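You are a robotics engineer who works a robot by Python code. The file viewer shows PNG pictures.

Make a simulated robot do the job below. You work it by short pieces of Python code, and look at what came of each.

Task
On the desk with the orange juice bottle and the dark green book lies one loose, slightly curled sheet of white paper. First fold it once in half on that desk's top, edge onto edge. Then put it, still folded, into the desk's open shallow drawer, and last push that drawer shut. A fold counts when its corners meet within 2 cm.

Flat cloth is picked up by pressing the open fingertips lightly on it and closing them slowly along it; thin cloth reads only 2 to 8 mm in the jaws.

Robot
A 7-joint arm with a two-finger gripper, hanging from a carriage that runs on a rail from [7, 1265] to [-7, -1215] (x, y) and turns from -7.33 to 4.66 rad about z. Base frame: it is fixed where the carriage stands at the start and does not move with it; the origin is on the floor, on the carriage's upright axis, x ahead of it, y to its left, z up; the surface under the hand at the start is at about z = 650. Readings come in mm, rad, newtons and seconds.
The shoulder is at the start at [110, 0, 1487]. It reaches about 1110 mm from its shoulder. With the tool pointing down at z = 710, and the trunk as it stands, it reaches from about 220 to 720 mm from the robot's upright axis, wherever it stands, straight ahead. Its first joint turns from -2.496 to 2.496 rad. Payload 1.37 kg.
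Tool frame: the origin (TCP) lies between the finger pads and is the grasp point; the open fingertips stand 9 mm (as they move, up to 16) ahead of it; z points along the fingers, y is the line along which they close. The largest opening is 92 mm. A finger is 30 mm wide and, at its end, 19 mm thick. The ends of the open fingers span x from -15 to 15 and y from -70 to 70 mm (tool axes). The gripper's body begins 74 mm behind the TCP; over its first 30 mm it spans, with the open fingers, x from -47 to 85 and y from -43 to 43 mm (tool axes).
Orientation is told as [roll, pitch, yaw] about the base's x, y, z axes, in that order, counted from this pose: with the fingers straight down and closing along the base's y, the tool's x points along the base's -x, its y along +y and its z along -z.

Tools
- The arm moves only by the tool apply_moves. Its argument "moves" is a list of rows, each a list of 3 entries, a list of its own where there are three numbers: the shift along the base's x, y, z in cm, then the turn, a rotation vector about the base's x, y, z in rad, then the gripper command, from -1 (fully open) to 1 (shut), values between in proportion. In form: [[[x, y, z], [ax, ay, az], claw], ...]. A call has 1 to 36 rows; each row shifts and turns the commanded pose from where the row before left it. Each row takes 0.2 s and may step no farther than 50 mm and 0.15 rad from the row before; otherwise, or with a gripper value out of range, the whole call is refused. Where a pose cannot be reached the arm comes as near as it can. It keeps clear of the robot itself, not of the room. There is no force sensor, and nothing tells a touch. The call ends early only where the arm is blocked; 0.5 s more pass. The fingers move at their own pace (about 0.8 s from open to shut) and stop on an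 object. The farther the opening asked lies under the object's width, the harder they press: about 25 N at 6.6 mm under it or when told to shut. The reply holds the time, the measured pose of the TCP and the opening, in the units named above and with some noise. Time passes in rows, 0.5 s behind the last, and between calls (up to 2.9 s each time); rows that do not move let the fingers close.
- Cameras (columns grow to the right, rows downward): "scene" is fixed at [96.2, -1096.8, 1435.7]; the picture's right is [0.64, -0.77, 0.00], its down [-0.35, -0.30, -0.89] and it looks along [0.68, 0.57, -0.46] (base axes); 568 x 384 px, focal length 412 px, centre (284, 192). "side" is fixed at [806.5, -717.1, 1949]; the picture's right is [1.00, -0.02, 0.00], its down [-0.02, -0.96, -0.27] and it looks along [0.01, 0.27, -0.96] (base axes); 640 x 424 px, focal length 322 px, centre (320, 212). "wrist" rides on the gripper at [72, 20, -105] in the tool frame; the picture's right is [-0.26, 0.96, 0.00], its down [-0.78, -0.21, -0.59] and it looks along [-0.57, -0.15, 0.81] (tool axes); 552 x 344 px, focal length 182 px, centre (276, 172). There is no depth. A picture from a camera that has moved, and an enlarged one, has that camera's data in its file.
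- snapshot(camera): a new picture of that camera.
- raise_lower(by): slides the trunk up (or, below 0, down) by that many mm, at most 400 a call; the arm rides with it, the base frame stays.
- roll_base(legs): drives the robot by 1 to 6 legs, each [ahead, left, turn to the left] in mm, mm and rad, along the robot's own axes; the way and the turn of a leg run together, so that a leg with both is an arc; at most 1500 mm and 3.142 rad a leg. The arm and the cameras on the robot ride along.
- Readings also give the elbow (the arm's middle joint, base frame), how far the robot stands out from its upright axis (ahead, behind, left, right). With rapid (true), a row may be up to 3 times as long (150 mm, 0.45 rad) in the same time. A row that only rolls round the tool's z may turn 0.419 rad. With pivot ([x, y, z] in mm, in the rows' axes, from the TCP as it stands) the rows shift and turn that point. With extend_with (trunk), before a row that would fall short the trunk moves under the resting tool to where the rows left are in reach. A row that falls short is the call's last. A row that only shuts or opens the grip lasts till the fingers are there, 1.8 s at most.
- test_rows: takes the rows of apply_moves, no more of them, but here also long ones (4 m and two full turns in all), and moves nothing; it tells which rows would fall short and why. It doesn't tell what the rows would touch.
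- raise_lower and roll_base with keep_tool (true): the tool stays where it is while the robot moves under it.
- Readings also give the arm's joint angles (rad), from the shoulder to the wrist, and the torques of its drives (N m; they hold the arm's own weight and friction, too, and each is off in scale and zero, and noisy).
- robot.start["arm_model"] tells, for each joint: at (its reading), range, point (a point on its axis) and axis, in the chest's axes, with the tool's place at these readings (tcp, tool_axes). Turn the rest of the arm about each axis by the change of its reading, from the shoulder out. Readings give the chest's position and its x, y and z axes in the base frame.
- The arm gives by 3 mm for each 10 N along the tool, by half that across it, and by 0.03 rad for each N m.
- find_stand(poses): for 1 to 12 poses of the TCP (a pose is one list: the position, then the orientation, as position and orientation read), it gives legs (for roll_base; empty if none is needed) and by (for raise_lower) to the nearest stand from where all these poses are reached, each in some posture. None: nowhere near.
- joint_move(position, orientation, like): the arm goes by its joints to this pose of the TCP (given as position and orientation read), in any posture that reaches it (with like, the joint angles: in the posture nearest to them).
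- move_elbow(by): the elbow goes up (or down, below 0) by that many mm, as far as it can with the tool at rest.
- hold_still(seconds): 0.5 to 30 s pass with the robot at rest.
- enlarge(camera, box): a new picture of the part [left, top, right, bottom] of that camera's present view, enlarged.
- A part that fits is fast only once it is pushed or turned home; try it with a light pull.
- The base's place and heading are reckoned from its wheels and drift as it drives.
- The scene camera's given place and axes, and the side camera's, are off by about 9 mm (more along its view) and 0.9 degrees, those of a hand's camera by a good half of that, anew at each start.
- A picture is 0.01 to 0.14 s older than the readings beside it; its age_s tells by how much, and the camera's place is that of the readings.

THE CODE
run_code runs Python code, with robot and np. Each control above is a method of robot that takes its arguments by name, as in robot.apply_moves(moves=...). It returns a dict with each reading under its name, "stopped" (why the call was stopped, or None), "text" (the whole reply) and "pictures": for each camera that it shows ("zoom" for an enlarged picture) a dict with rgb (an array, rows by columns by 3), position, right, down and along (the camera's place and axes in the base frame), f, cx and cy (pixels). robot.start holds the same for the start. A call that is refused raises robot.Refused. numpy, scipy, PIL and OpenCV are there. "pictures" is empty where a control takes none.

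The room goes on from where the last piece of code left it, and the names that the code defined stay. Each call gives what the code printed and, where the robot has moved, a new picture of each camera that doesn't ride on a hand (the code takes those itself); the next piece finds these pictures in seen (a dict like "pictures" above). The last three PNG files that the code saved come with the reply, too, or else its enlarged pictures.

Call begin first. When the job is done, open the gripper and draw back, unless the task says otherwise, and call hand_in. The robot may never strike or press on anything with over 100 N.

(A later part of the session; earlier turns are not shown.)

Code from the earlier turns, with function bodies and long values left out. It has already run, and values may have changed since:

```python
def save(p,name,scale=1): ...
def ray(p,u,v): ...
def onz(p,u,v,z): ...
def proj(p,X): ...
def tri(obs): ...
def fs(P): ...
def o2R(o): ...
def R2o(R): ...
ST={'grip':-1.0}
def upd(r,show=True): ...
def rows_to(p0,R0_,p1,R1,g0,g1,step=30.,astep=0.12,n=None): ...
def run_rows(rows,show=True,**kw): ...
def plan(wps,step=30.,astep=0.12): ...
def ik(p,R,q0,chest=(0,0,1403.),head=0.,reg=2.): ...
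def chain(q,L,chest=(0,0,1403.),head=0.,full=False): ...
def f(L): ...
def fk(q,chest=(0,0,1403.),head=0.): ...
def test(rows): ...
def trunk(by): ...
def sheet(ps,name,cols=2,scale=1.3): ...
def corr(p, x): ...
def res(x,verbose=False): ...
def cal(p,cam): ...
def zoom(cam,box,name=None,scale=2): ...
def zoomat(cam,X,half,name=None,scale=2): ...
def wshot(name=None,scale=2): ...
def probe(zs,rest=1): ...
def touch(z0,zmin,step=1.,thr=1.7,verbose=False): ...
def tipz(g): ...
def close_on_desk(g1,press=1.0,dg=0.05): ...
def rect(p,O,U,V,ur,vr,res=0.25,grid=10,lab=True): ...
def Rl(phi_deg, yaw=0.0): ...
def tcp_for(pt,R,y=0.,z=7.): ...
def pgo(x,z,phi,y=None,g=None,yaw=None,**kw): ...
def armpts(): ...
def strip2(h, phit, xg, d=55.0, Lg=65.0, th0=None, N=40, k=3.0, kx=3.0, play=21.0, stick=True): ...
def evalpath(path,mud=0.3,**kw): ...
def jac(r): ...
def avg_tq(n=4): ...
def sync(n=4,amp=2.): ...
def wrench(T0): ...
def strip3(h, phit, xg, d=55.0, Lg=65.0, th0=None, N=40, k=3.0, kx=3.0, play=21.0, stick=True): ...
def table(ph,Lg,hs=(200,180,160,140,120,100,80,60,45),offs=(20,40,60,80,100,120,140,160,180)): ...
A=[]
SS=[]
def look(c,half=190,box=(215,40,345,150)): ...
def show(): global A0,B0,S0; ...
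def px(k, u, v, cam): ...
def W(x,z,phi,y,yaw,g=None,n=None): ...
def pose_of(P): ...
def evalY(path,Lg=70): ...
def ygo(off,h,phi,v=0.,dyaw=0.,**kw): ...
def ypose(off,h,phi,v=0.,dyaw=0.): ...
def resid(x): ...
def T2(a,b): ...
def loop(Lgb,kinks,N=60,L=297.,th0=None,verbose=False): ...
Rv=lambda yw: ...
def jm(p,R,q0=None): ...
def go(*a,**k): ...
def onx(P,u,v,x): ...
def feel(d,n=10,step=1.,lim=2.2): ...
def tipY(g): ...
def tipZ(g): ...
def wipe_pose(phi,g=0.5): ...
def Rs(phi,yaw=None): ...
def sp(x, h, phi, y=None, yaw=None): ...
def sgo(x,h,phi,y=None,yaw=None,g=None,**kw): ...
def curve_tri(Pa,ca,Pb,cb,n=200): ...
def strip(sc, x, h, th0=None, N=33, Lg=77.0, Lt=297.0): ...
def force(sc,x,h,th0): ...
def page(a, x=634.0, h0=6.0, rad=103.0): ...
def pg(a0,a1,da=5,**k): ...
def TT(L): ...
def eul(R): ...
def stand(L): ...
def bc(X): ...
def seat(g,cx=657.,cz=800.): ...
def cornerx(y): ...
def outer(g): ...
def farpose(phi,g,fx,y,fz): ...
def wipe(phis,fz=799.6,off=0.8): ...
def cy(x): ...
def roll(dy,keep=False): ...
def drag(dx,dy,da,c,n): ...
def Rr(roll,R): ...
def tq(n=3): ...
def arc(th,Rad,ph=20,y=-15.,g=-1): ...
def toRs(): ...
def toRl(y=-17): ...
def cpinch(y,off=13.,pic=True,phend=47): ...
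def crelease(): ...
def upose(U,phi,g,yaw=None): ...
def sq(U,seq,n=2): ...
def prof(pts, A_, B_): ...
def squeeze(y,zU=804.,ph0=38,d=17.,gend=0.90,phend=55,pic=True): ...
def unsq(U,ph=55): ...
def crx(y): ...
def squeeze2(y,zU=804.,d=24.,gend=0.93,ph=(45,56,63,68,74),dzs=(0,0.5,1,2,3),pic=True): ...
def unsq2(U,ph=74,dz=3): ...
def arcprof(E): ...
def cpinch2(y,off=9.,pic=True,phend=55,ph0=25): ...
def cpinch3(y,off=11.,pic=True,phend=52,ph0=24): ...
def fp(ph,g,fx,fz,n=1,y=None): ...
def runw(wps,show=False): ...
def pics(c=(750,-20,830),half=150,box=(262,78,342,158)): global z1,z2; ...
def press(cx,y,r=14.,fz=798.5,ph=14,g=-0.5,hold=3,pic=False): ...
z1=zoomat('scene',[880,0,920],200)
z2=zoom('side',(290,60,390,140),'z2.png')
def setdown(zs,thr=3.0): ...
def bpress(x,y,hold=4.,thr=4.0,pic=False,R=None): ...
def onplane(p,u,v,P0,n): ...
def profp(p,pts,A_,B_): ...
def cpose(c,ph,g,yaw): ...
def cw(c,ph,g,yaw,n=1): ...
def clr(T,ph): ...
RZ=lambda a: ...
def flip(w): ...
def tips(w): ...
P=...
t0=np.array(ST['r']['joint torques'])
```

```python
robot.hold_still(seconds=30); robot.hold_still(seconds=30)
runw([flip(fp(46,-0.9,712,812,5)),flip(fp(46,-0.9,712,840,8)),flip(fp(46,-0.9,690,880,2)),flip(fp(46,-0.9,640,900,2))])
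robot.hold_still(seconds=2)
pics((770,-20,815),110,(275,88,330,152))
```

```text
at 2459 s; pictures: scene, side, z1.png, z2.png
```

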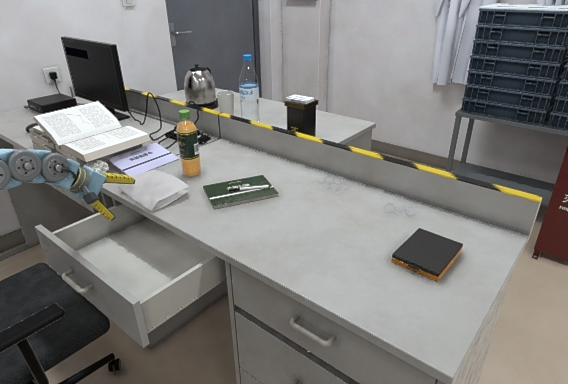

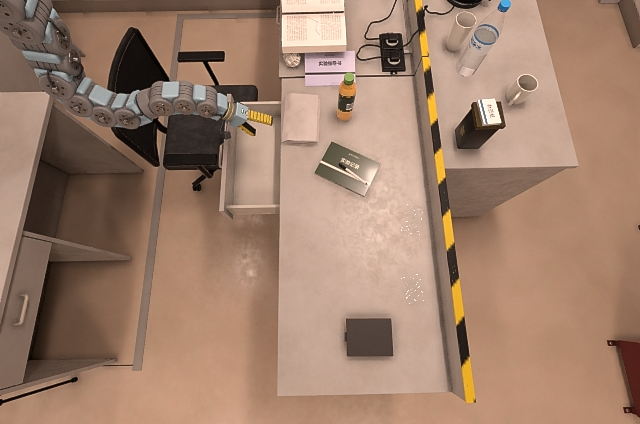

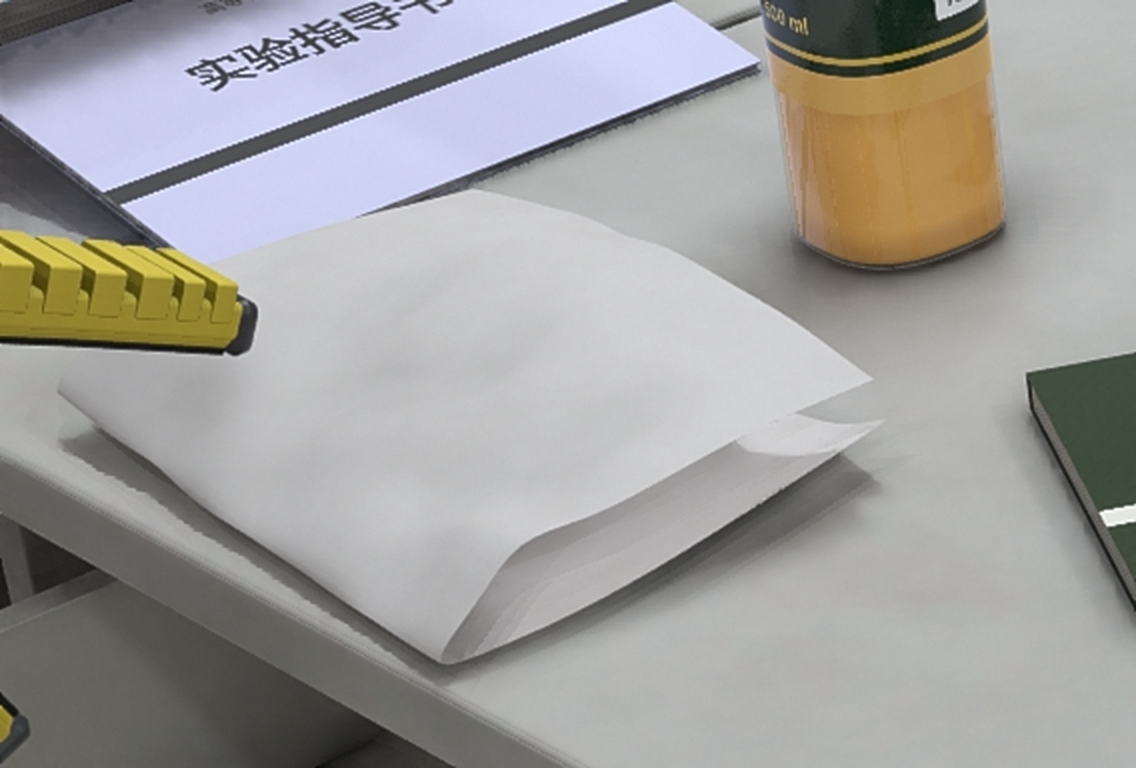

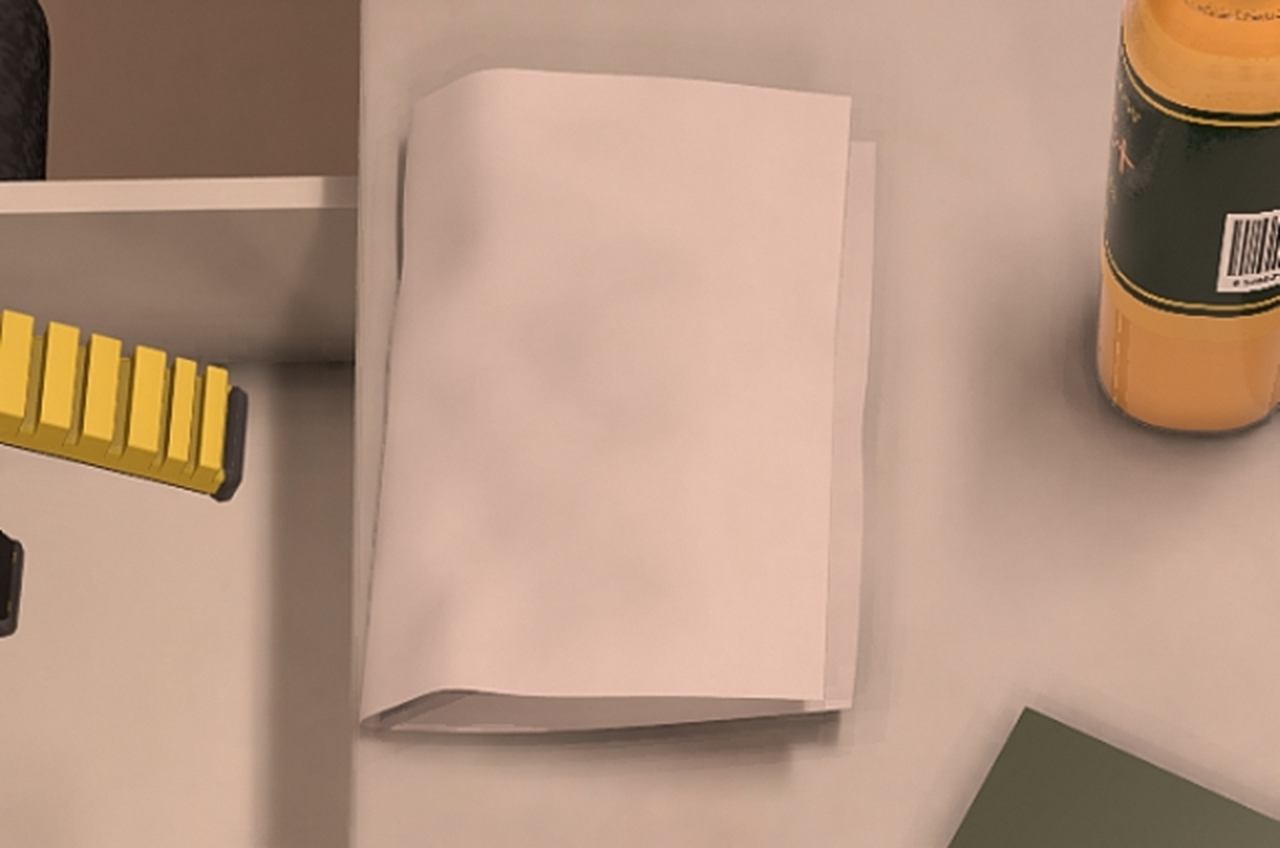

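```python
P=TT([((873,379),(822,699)),((885,419),(851,709)),((472,189),(850,97)),((447,664),(361,722)),((57,390),(416,100)),((520,548),(447,689))])
print(np.linalg.norm(P[0]-P[1]),P[0]-P[1])
for z in (800,805,810,815,820,825):
    print(z,onz(z2,876/2,142/2,z).round(1),np.linalg.norm(onz(z2,876/2,142/2,z)-P[2]).round(1))
E=profp(z1,np.array([(447,664),(520,548),(600,511),(690,462),(790,415),(873,379)])/2,P[3],P[0])
E=profp(z1,np.array([(447,664),(530,631),(650,571),(770,497),(885,419)])/2,P[3],P[1])
```

```text
[[ 801.4 -120.6  835.7    0.2]
 [ 809.4 -113.8  817.5    1.2]
 [ 814.2   84.5  830.8    0.2]
 [ 664.5 -107.9  803.4    1.8]
 [ 680.4  100.8  811.3    0.2]
 [ 691.7 -109.3  826.4    0.2]]
21.011425463304523 [-8.  -6.8 18.2]
800 [822.3  90.  800. ] 32.3
805 [822.2  86.5 805. ] 27.1
810 [822.1  83.  810. ] 22.3
815 [822.   79.5 815. ] 18.3
820 [822.  76. 820.] 15.8
825 [821.9  72.5 825. ] 15.4
[ 624.7 -104.2  914.8] 0.0 
[ 636.6 -105.3  926.4] 16.6 44
[ 647.5 -106.3  927.6] 27.6 6
[ 660.  -107.5  930. ] 40.4 11
[ 674.  -108.8  931.7] 54.5 7
[ 685.6 -109.9  932.7] 66.2 5
[ 623.7 -106.2  915.9] 0.0 
[ 635.  -106.7  916.1] 11.3 1
[ 652.  -107.4  918. ] 28.4 6
[ 669.6 -108.1  921.8] 46.4 12
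[ 686.9 -108.8  926.4] 64.4 15
at 2459 s; pictures: none, as the robot has not moved
```

```python
import time
DY=-0.06
toRs()
CR_R=np.array([664.5,-107.9]);CR_L=np.array([680.4,100.8])
u=(CR_L-CR_R)/np.linalg.norm(CR_L-CR_R); nrm=np.array([u[1],-u[0]]); syaw=np.arctan2(nrm[1],nrm[0]); print(syaw)
print([ (g,round(tipY(g),1),round(tipZ(g),1),np.round(outer(g),1)) for g in (-1,-0.8,-0.5,0,0.5,0.9)])
c=(CR_L+CR_R)/2+nrm*18
print(test(plan([([c[0],c[1],900],Rs(0,syaw),-1),([c[0],c[1]-28,812],Rs(0,syaw),-1),([c[0],c[1]+28,812],Rs(0,syaw),-1)])))
t=time.time(); robot.hold_still(seconds=10); print(time.time()-t)
```

```text
like [-0.11 -0.12 -0.03  0.63 -0.14 -0.41  0.08] 0.01
t 2464.7 p [568.3, -18.3, 980.1] o [0.003, -0.957, -0.064] w 91.9 q [-0.106, -0.117, -0.03, 0.632, -0.138, -0.407, 0.073] elb [155.7, -7.3, 1029.2] stopped None
sync [1.2   1.55  0.075] [0.212 0.456 0.334] [ 0.    -0.     0.002]
-0.07603902221813438
[(-1, 56.5, 10.0, array([68.,  5.])), (-0.8, 49.7, 11.7, array([61.2,  8.2])), (-0.5, 39.5, 14.3, array([51., 13.])), (0, 26.0, 15.5, array([37., 16.])), (0.5, 13.0, 12.5, array([23.5, 15. ])), (0.9, 3.0, 8.8, array([12.7, 12.8]))]
every row is in reach
6.782449007034302
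at 2477 s; pictures: scene, side
```

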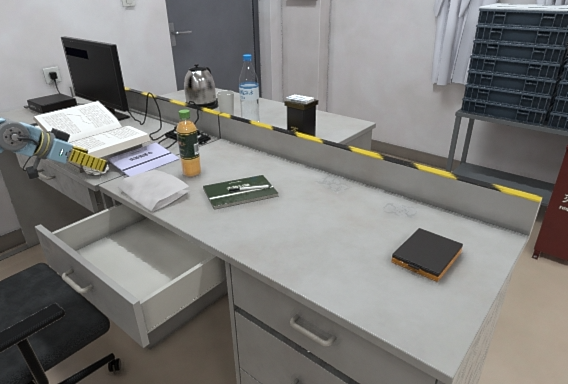

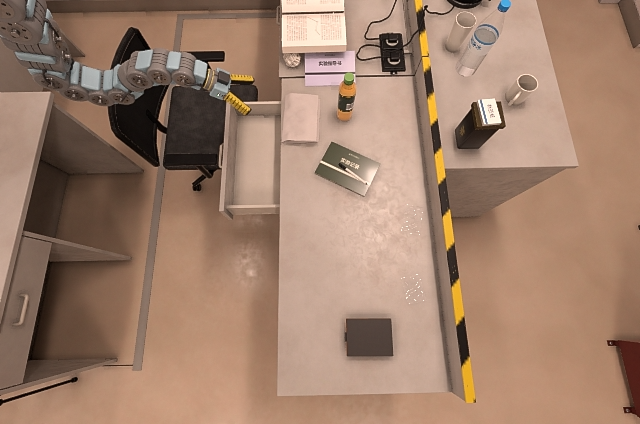

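```python
CM=(CR_L+CR_R)/2
def sp(s,r,z,g=-0.8,ph=0.): 
    c=CM+u*s+nrm*r
    return (np.array([c[0],c[1],z+tipZ(g)]),Rs(ph,syaw),g)
runw([(np.array([660,-30,930]),Rs(10,syaw),-0.8),sp(-28,17,860)])
runw([(*sp(-28,17,835),2)])
t0=np.array(ST['r']['joint torques'])
runw([(*sp(-28,19,820),3),(*sp(-28,23,810),3),(*sp(-28,25,806),2)])
print((np.array(ST['r']['joint torques'])-t0).round(2),ST['p'],ST['cp'].round(1))
for z in (804.5,803.3,802.2):
    runw([(*sp(-28,25,z),1)]); print(z,(np.array(ST['r']['joint torques'])-t0).round(2),ST['p'],ST['cp'].round(1))
look((720,-15,815),110,(265,85,340,155)); show()
```

```text
[-0.5   0.12 -0.16  0.05 -0.08 -0.02  0.  ] [695.3 -33.2 817.4] [695.3 -33.4 817.7]
804.5 [-0.45 -0.39 -0.44 -0.53 -0.01 -0.02  0.01] [697.3 -34.1 816.5] [695.3 -33.4 816.2]
803.3 [-0.06 -0.68 -0.19 -0.86  0.01 -0.04  0.05] [696.6 -33.9 814.5] [695.3 -33.4 815. ]
802.2 [ 0.1  -0.66 -0.39 -0.82  0.02 -0.05  0.02] [696.3 -33.9 814. ] [695.3 -33.4 813.9]
at 2484 s; pictures: scene, side, a.png, b.png, c.png
```

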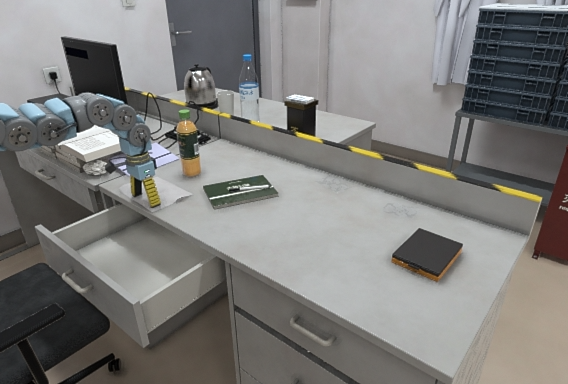

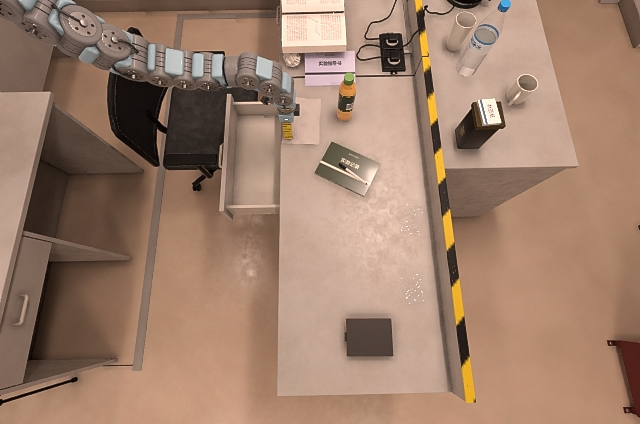

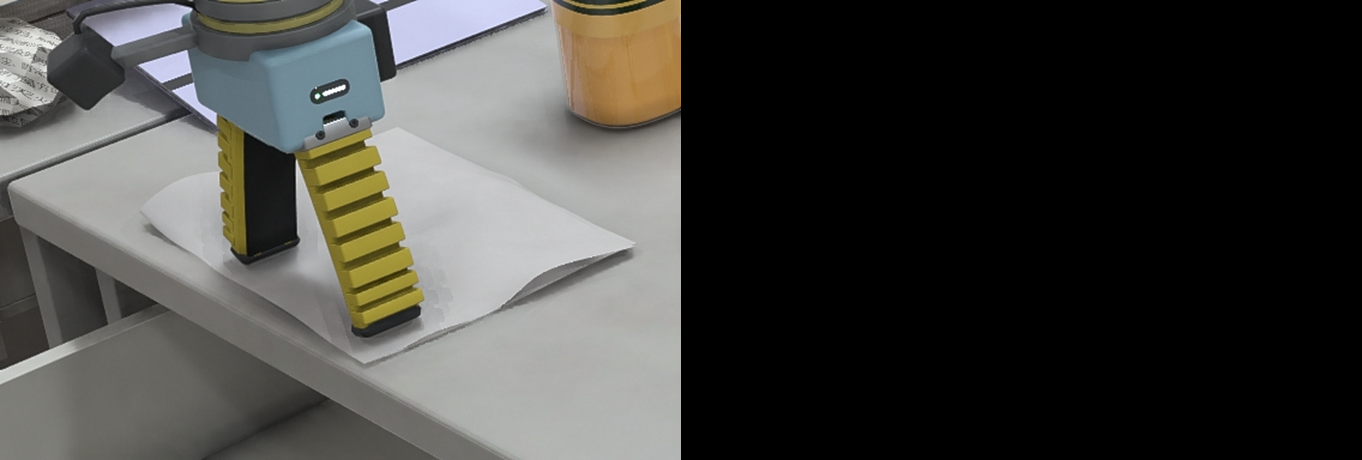

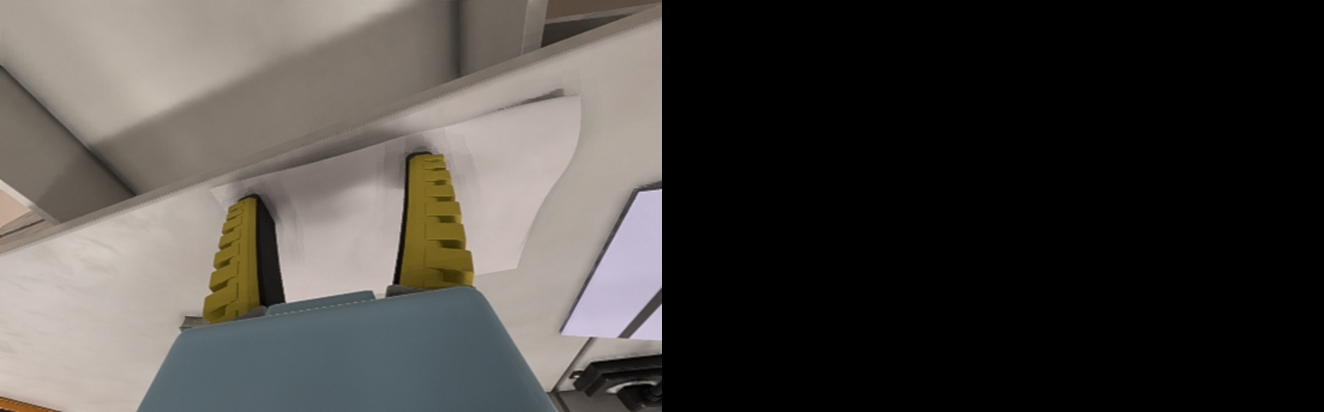

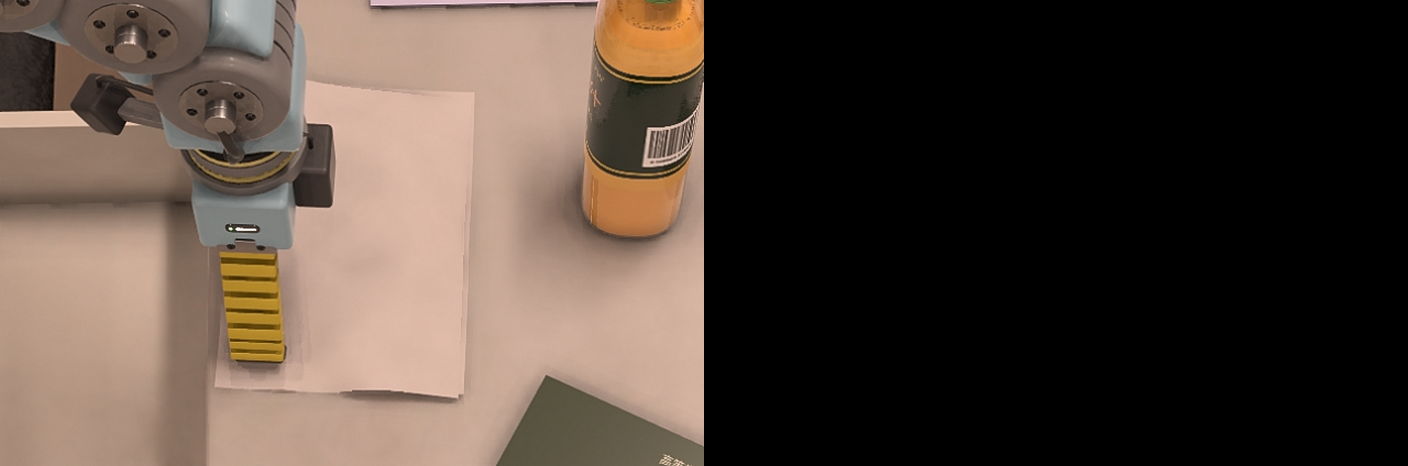

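```python
runw([(*sp(-28,25,801.4),1)]); print((np.array(ST['r']['joint torques'])-t0).round(2),ST['p'])
t=time.time()
for i in range(4): r=robot.hold_still(seconds=30)
print(time.time()-t,(np.array(r['joint torques'])-t0).round(2))
runw([(*sp(-28,25,808),4),(*sp(-28,25,830),6),(*sp(-28,20,870),2),(np.array([610,-30,930]),Rs(15,syaw),-0.8)])
robot.hold_still(seconds=2)
pics((770,-20,815),110,(275,88,330,152))
```

```text
[ 0.21 -1.59  0.4  -0.95 -0.06 -0.05  0.04] [695.4 -34.5 813.2]
362.8066916465759 [-0.06 -0.91  0.3  -0.72 -0.1   0.08  0.08]
at 2611 s; pictures: scene, side, z1.png, z2.png
```

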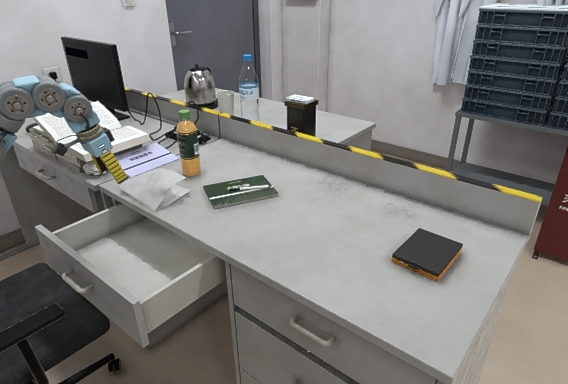

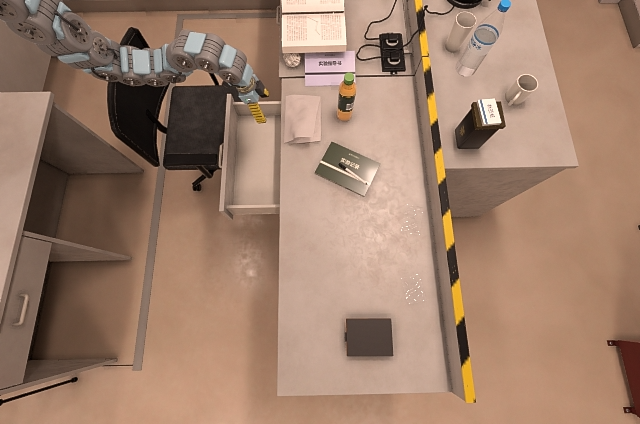

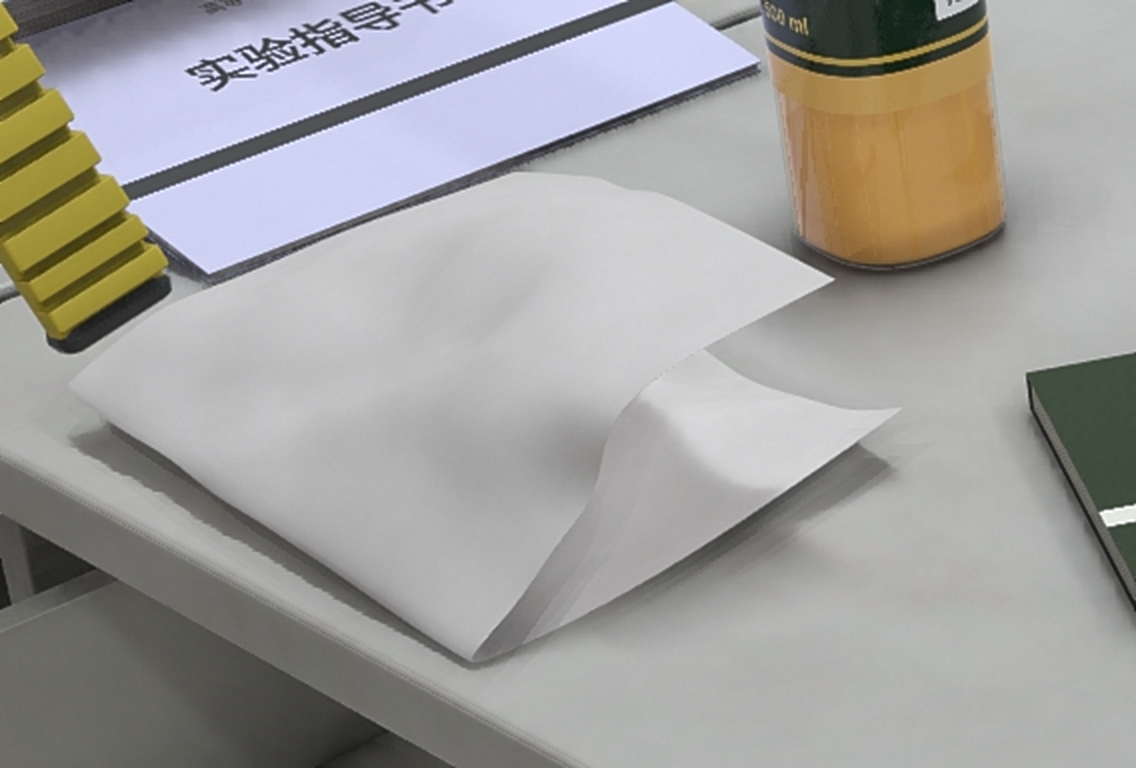

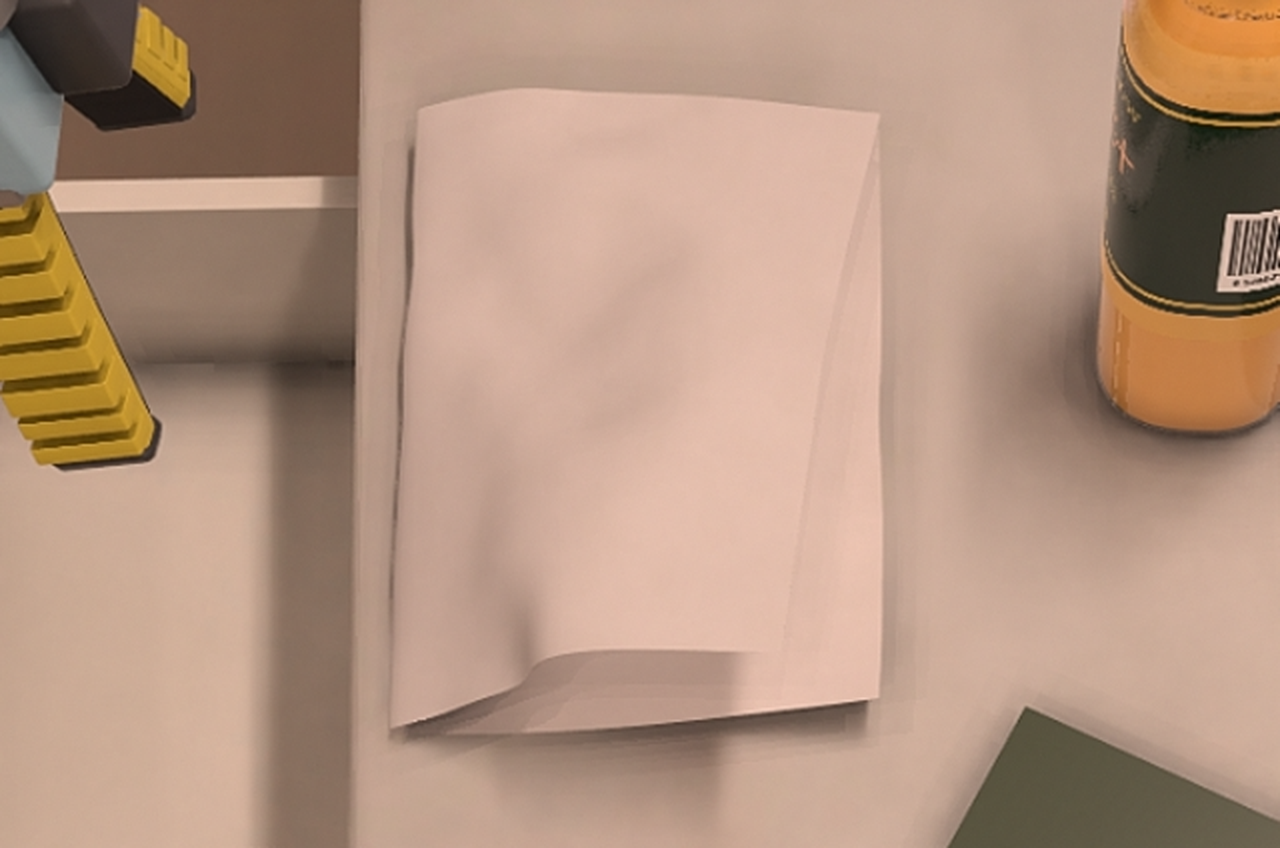

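```python
P=TT([((834,280),(782,653)),((901,408),(878,698)),((515,172),(879,113)),((476,662),(391,729)),((68,386),(420,108))])
print(np.linalg.norm(P[0]-P[1]),P[0]-P[1])
ca=[(476,662),(520,597),(560,542),(590,497),(603,455),(618,417),(650,382),(700,350),(770,313),(834,280)]
cb=[(391,729),(430,716),(470,701),(510,688),(527,678),(537,663),(560,654),(600,650),(650,650),(720,652),(782,653)]
E=curve_tri(z1,ca,z2,cb); arcprof(E); print(E[:,3].round(1))
ca=[(476,662),(540,636),(600,604),(680,558),(760,508),(830,459),(901,408)]
cb=[(391,729),(450,734),(520,735),(600,731),(700,721),(800,708),(878,698)]
E=curve_tri(z1,ca,z2,cb); arcprof(E); print(E[:,3].round(1))
w=wshot('w.png')
```

```text
[[ 790.4 -124.9  871.6    0.4]
 [ 817.6 -110.1  816.6    0.6]
 [ 823.    74.4  836.2    0.6]
 [ 672.9 -108.5  800.2    1.2]
 [ 681.8   96.5  813.3    0.2]]
63.1179847587041 [-27.2 -14.8  55. ]
[ 672.9 -108.5  800.2] 0.0 
[ 685.  -108.7  809. ] 15.0 36
[ 697.8 -109.5  819.2] 31.3 39
[ 710.7 -112.7  832.3] 50.0 45
[ 717.9 -125.   860.5] 81.6 76
[ 718.  -101.   825.2] 124.3 -90
[ 726.9 -115.1  856. ] 159.3 74
[ 738.7 -117.5  862.2] 172.9 28
[ 753.1 -120.2  866.2] 188.0 16
[ 773.  -123.2  869.6] 208.5 10
[ 790.4 -124.9  871.6] 226.1 7
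[1.2 0.  0.  0.  0.  0.  0.  0.2 0.  0.  0.4]
[ 672.9 -108.5  800.2] 0.0 
[ 690.  -109.7  799.5] 17.2 -2
[ 711.  -111.6  801.5] 38.3 5
[ 735.  -112.4  804.2] 62.5 6
[ 764.9 -111.5  807.3] 92.6 6
[ 794.7 -110.8  812.5] 122.8 10
[ 817.6 -110.1  816.6] 146.1 10
[1.2 0.  0.2 0.  0.2 0.2 0.6]
at 2611 s; pictures: w.png
```

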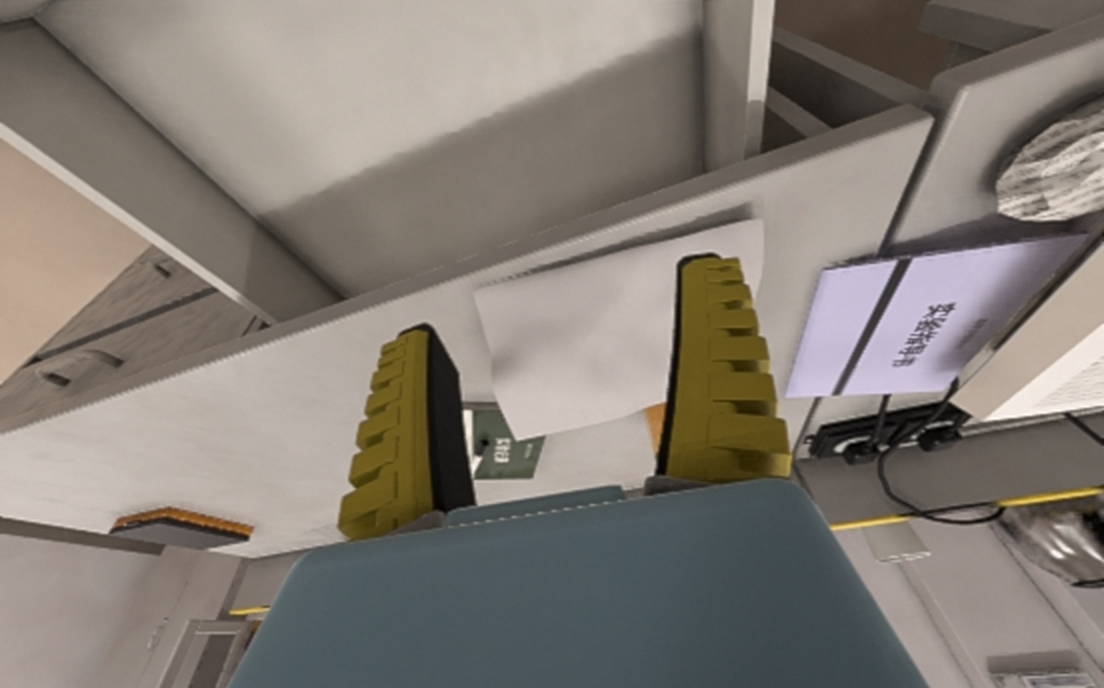

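```python
def setcr(a,b):
    global CR_R,CR_L,u,nrm,syaw,CM
    CR_R=np.array(a[:2],float);CR_L=np.array(b[:2],float); CM=(CR_L+CR_R)/2
    u=(CR_L-CR_R)/np.linalg.norm(CR_L-CR_R); nrm=np.array([u[1],-u[0]]); syaw=np.arctan2(nrm[1],nrm[0])
setcr(P[3],P[4]); print(syaw)
runw([(np.array([660,-30,930]),Rs(10,syaw),-0.8),sp(-28,3,860)])
runw([(*sp(-28,3,835),2)])
t0=np.array(ST['r']['joint torques'])
runw([(*sp(-28,3,820),3),(*sp(-28,5,810),3),(*sp(-28,6,805),2)])
for z in (803,801.5,800.3,799.2,798.2):
    runw([(*sp(-28,6,z),1)]); d=np.array(ST['r']['joint torques'])-t0; print(z,d.round(2),ST['p'],ST['cp'].round(1))
    if d[1]<-6: break
look((720,-15,815),110,(265,85,340,155)); show()
```

```text
-0.043387388543460984
803 [ 0.59 -0.75 -0.37  0.6   0.05  0.16  0.03] [682.2 -35.  815.4] [682.1 -34.2 814.7]
801.5 [ 0.79 -0.4  -0.52  0.03  0.1   0.35  0.  ] [682.3 -34.  814.3] [682.1 -34.2 813.2]
800.3 [ 0.78 -2.65 -0.09 -0.72  0.12  0.38  0.06] [682.4 -34.  813.9] [682.1 -34.2 812. ]
799.2 [ 0.81 -5.31  0.54 -2.88  0.06  0.6   0.05] [683.3 -33.6 813.4] [682.1 -34.2 810.9]
798.2 [ 0.31 -8.58  1.79 -5.41 -0.05  0.86  0.08] [683.8 -33.6 813.3] [682.1 -34.2 809.9]
at 2618 s; pictures: scene, side, a.png, b.png, c.png
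```

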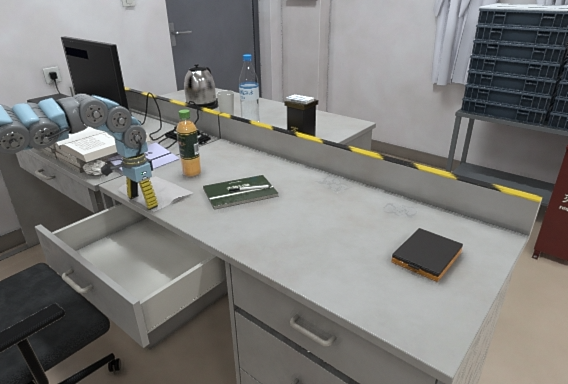

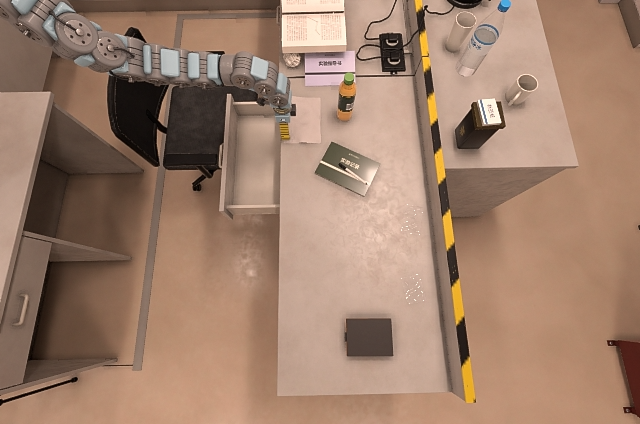

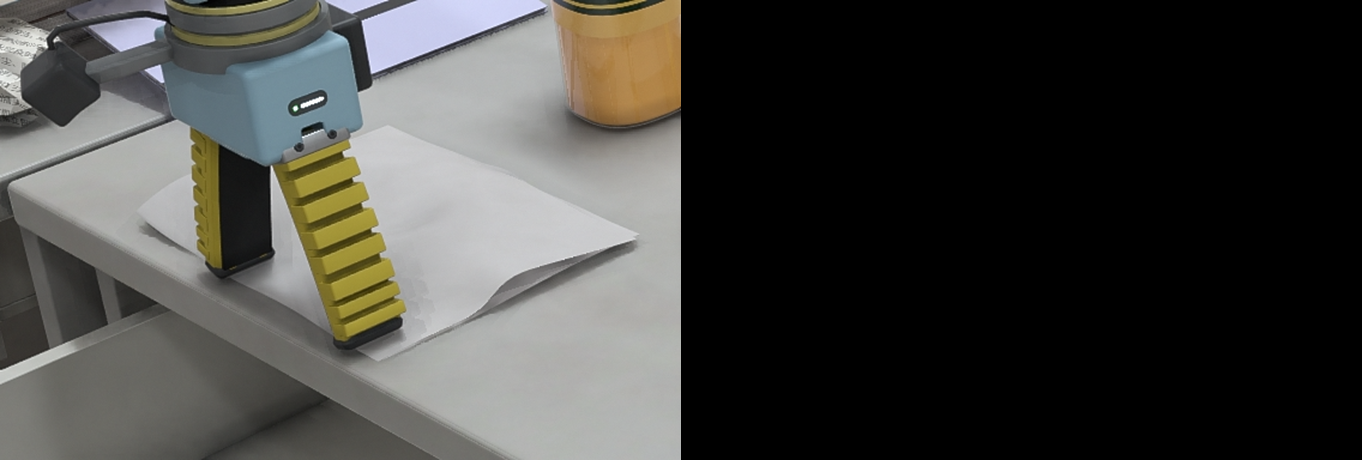

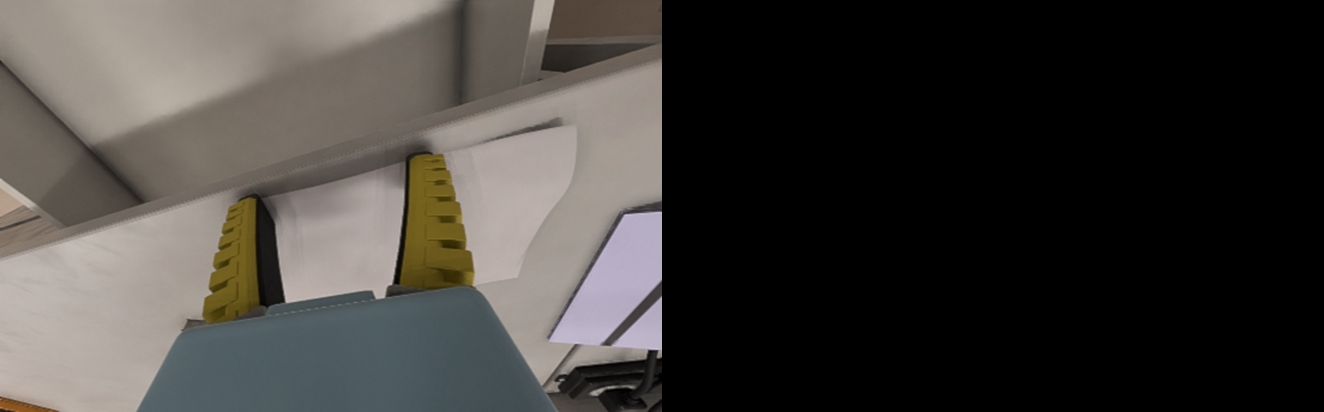

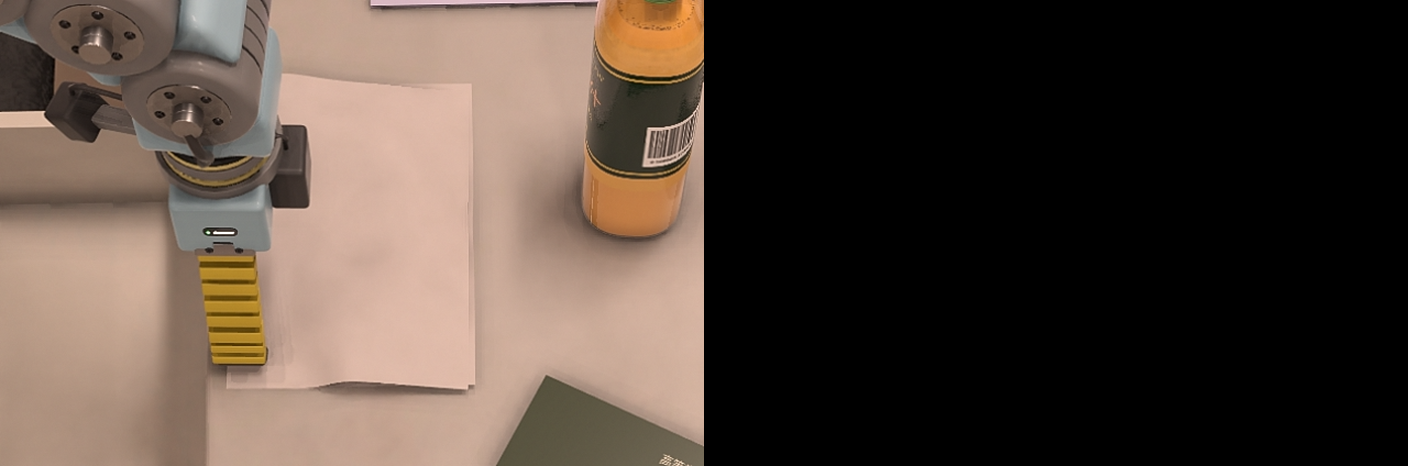

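```python
t=time.time()
for i in range(2): r=robot.hold_still(seconds=30)
print(time.time()-t,(np.array(r['joint torques'])-t0).round(2))
runw([(*sp(-28,6,806),5),(*sp(-28,6,830),8),(*sp(-28,0,870),2),(np.array([600,-30,940]),Rs(15,syaw),-0.8)])
robot.hold_still(seconds=2)
pics((770,-20,815),110,(275,88,330,152))
```

```text
132.08379316329956 [ 0.45 -7.84  1.58 -5.04  0.01  0.58  0.07]
at 2684 s; pictures: scene, side, z1.png, z2.png
```

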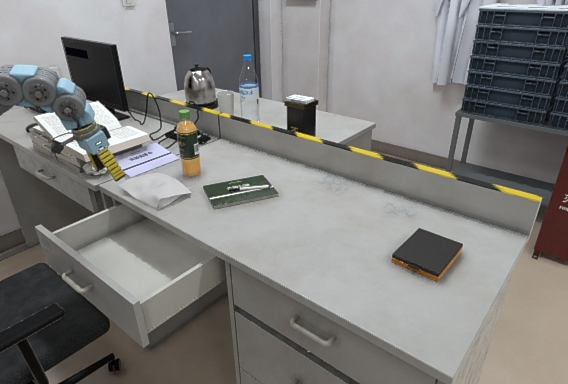

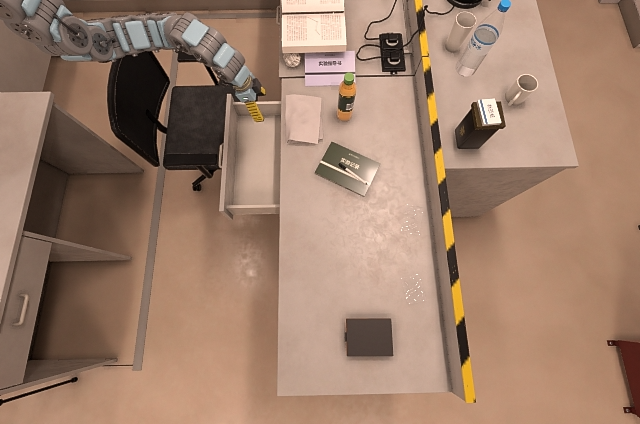

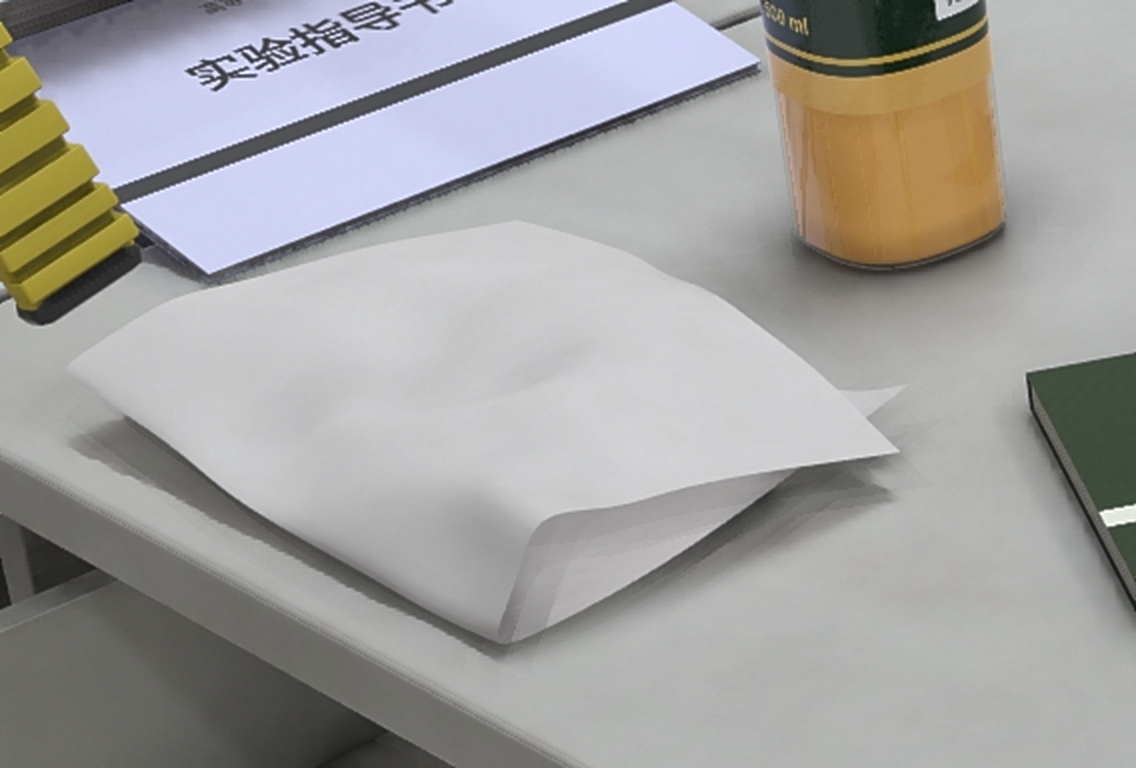

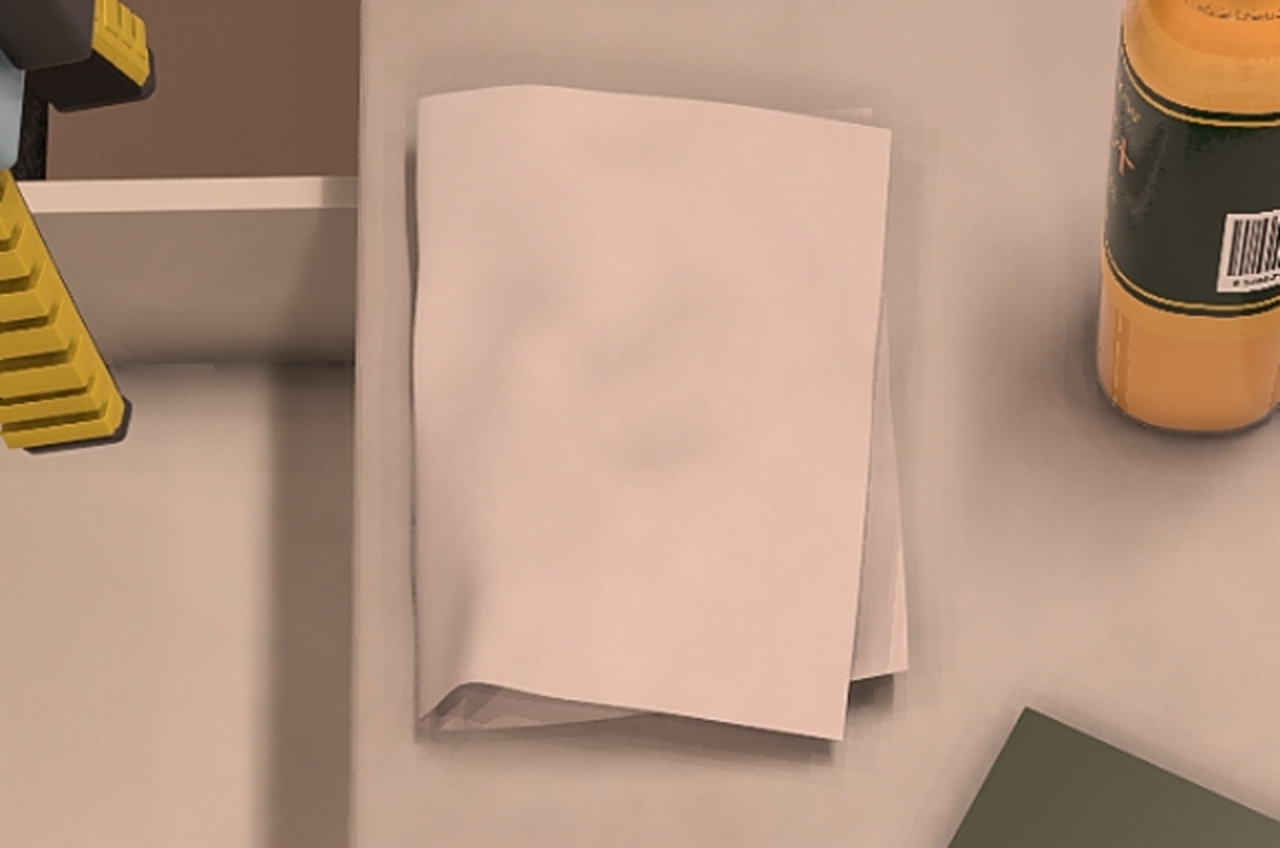

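```python
P=TT([((899,452),(843,740)),((908,384),(908,669)),((517,221),(891,129)),((506,644),(417,724)),((66,368),(420,99))])
print(np.linalg.norm(P[0]-P[1]),P[0]-P[1])
setcr(P[3],P[4]); print(syaw)
def lowz(g): return max(tipZ(g),outer(g)[1])
def sp(s,r,z,g=-0.8,ph=0.): 
    c=CM+u*s+nrm*r
    return (np.array([c[0],c[1],z+lowz(g)]),Rs(ph,syaw),g)
RES=[]
def snap2():
    a=zoomat('scene',[765,-10,820],105); b=zoom('side',(277,89,331,150)); RES.append((a,b)); A.append(a); SS.append(b)
def show2():
    sheet(A,'a.png',2,1.2); sheet(SS,'c.png',2,1.1); A.clear(); SS.clear()
def trial(s,r,g,z=803.,fw=8.,hold=1.,picp=False):
    runw([(*sp(s,r,880,g),None),(*sp(s,r,842,g),2),(*sp(s,r+fw*0.5,818,g),4),(*sp(s,r+fw,z,g),5)])
    robot.hold_still(seconds=hold)
    if picp: snap2()
    runw([(*sp(s,r+fw,812,g),5),(*sp(s,r+fw*0.5,845,g),10),(*sp(s,r,900,g),2),(np.array([610,-20,950]),Rs(10,syaw),g)])
    robot.hold_still(seconds=1); snap2()
trial(0,38,-0.8); trial(0,32,0.9); trial(-40,35,0.9); trial(0,65,-0.8); show2()
```

```text
[[ 807.2 -120.5  810.3    0. ]
 [ 826.9 -101.9  817.9    0. ]
 [ 826.8   83.4  815.7    0. ]
 [ 681.4 -108.8  802.2    2.8]
 [ 682.3   95.8  819.1    0.4]]
28.139118678451844 [-19.7 -18.6  -7.6]
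-0.004398798607838376
!! time: 2718.5
position: [754.4, -8.8, 818.8]
orientation: [0.001, -0.005, -0.005]
width: 83.4
joint angles: [-0.002, 0.384, -0.026, 0.009, -0.023, -0.394, 0.04]
joint torques: [0.24, 22.34, -1.31, 3.65, -0.1, -0.06, -0.04]
elbow: [560.5, -14.7, 1194.7]
out of reach, approached as far as the arm can: row 16 (row 16: the arm can't take that pose from this posture; short by 3.0 mm and 0.0 rad)
joints allow a turn about the tool's z of: [2.967, -2.967]
trunk travel left (down, up): [-381.0, 200.0]
robot x, y, heading: [0.6, -15.6, -0.022]
stands out: [807.0, 140.0, 100.0, 124.0]
chest position: [-0.9, -18.4, 1466.4]
chest axes: [[0.9997, -0.0244, 0.0], [0.0244, 0.9997, -0.0001], [0.0, 0.0001, 1.0]]
Traceback (most recent call last):
  File "code361", line 19, in <module>
    trial(0,38,-0.8); trial(0,32,0.9); trial(-40,35,0.9); trial(0,65,-0.8); show2()
                                                          ~~~~~^^^^^^^^^^^
  File "code361", line 14, in trial
    runw([(*sp(s,r,880,g),None),(*sp(s,r,842,g),2),(*sp(s,r+fw*0.5,818,g),4),(*sp(s,r+fw,z,g),5)])
    ~~~~^^^^^^^^^^^^^^^^^^^^^^^^^^^^^^^^^^^^^^^^^^^^^^^^^^^^^^^^^^^^^^^^^^^^^^^^^^^^^^^^^^^^^^^^^^
  File "code288", line 9, in runw
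    if ST['bad']: raise RuntimeError
                  ^^^^^^^^^^^^^^^^^^
RuntimeError
at 2719 s; pictures: scene, side, 4598_zoom.png, 4605_zoom.png, 4606_zoom.png
```

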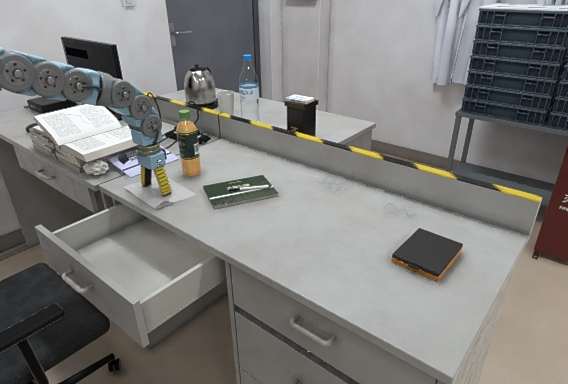

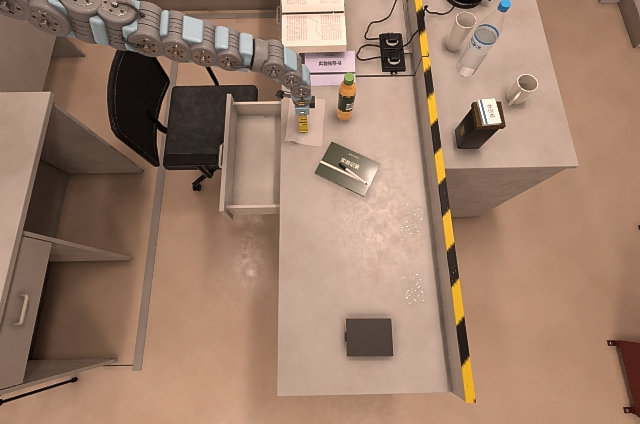

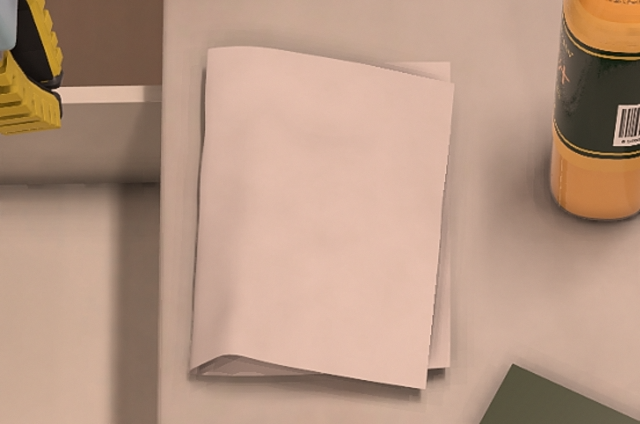

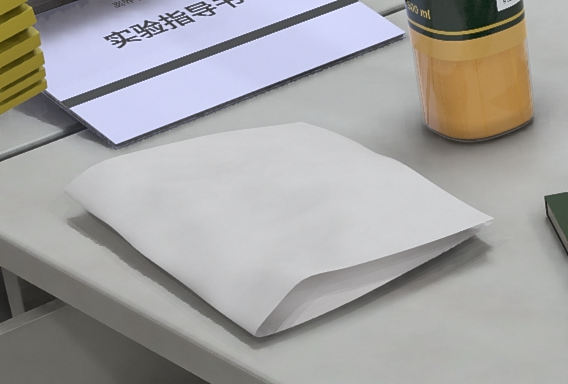

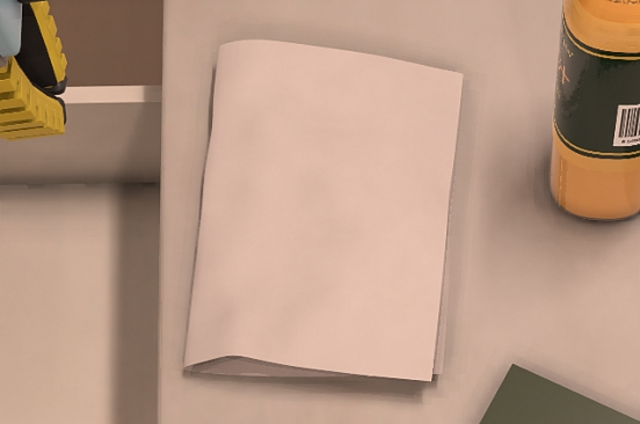

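```python
ST['bad']=False
runw([(*sp(0,70,815,-0.8),4),(*sp(0,66,845,-0.8),10),(*sp(0,50,900,-0.8),2),(np.array([610,-20,950]),Rs(10,syaw),-0.8)])
robot.hold_still(seconds=1); snap2(); show2()
```

```text
at 2725 s; pictures: scene, side, a.png, c.png
```

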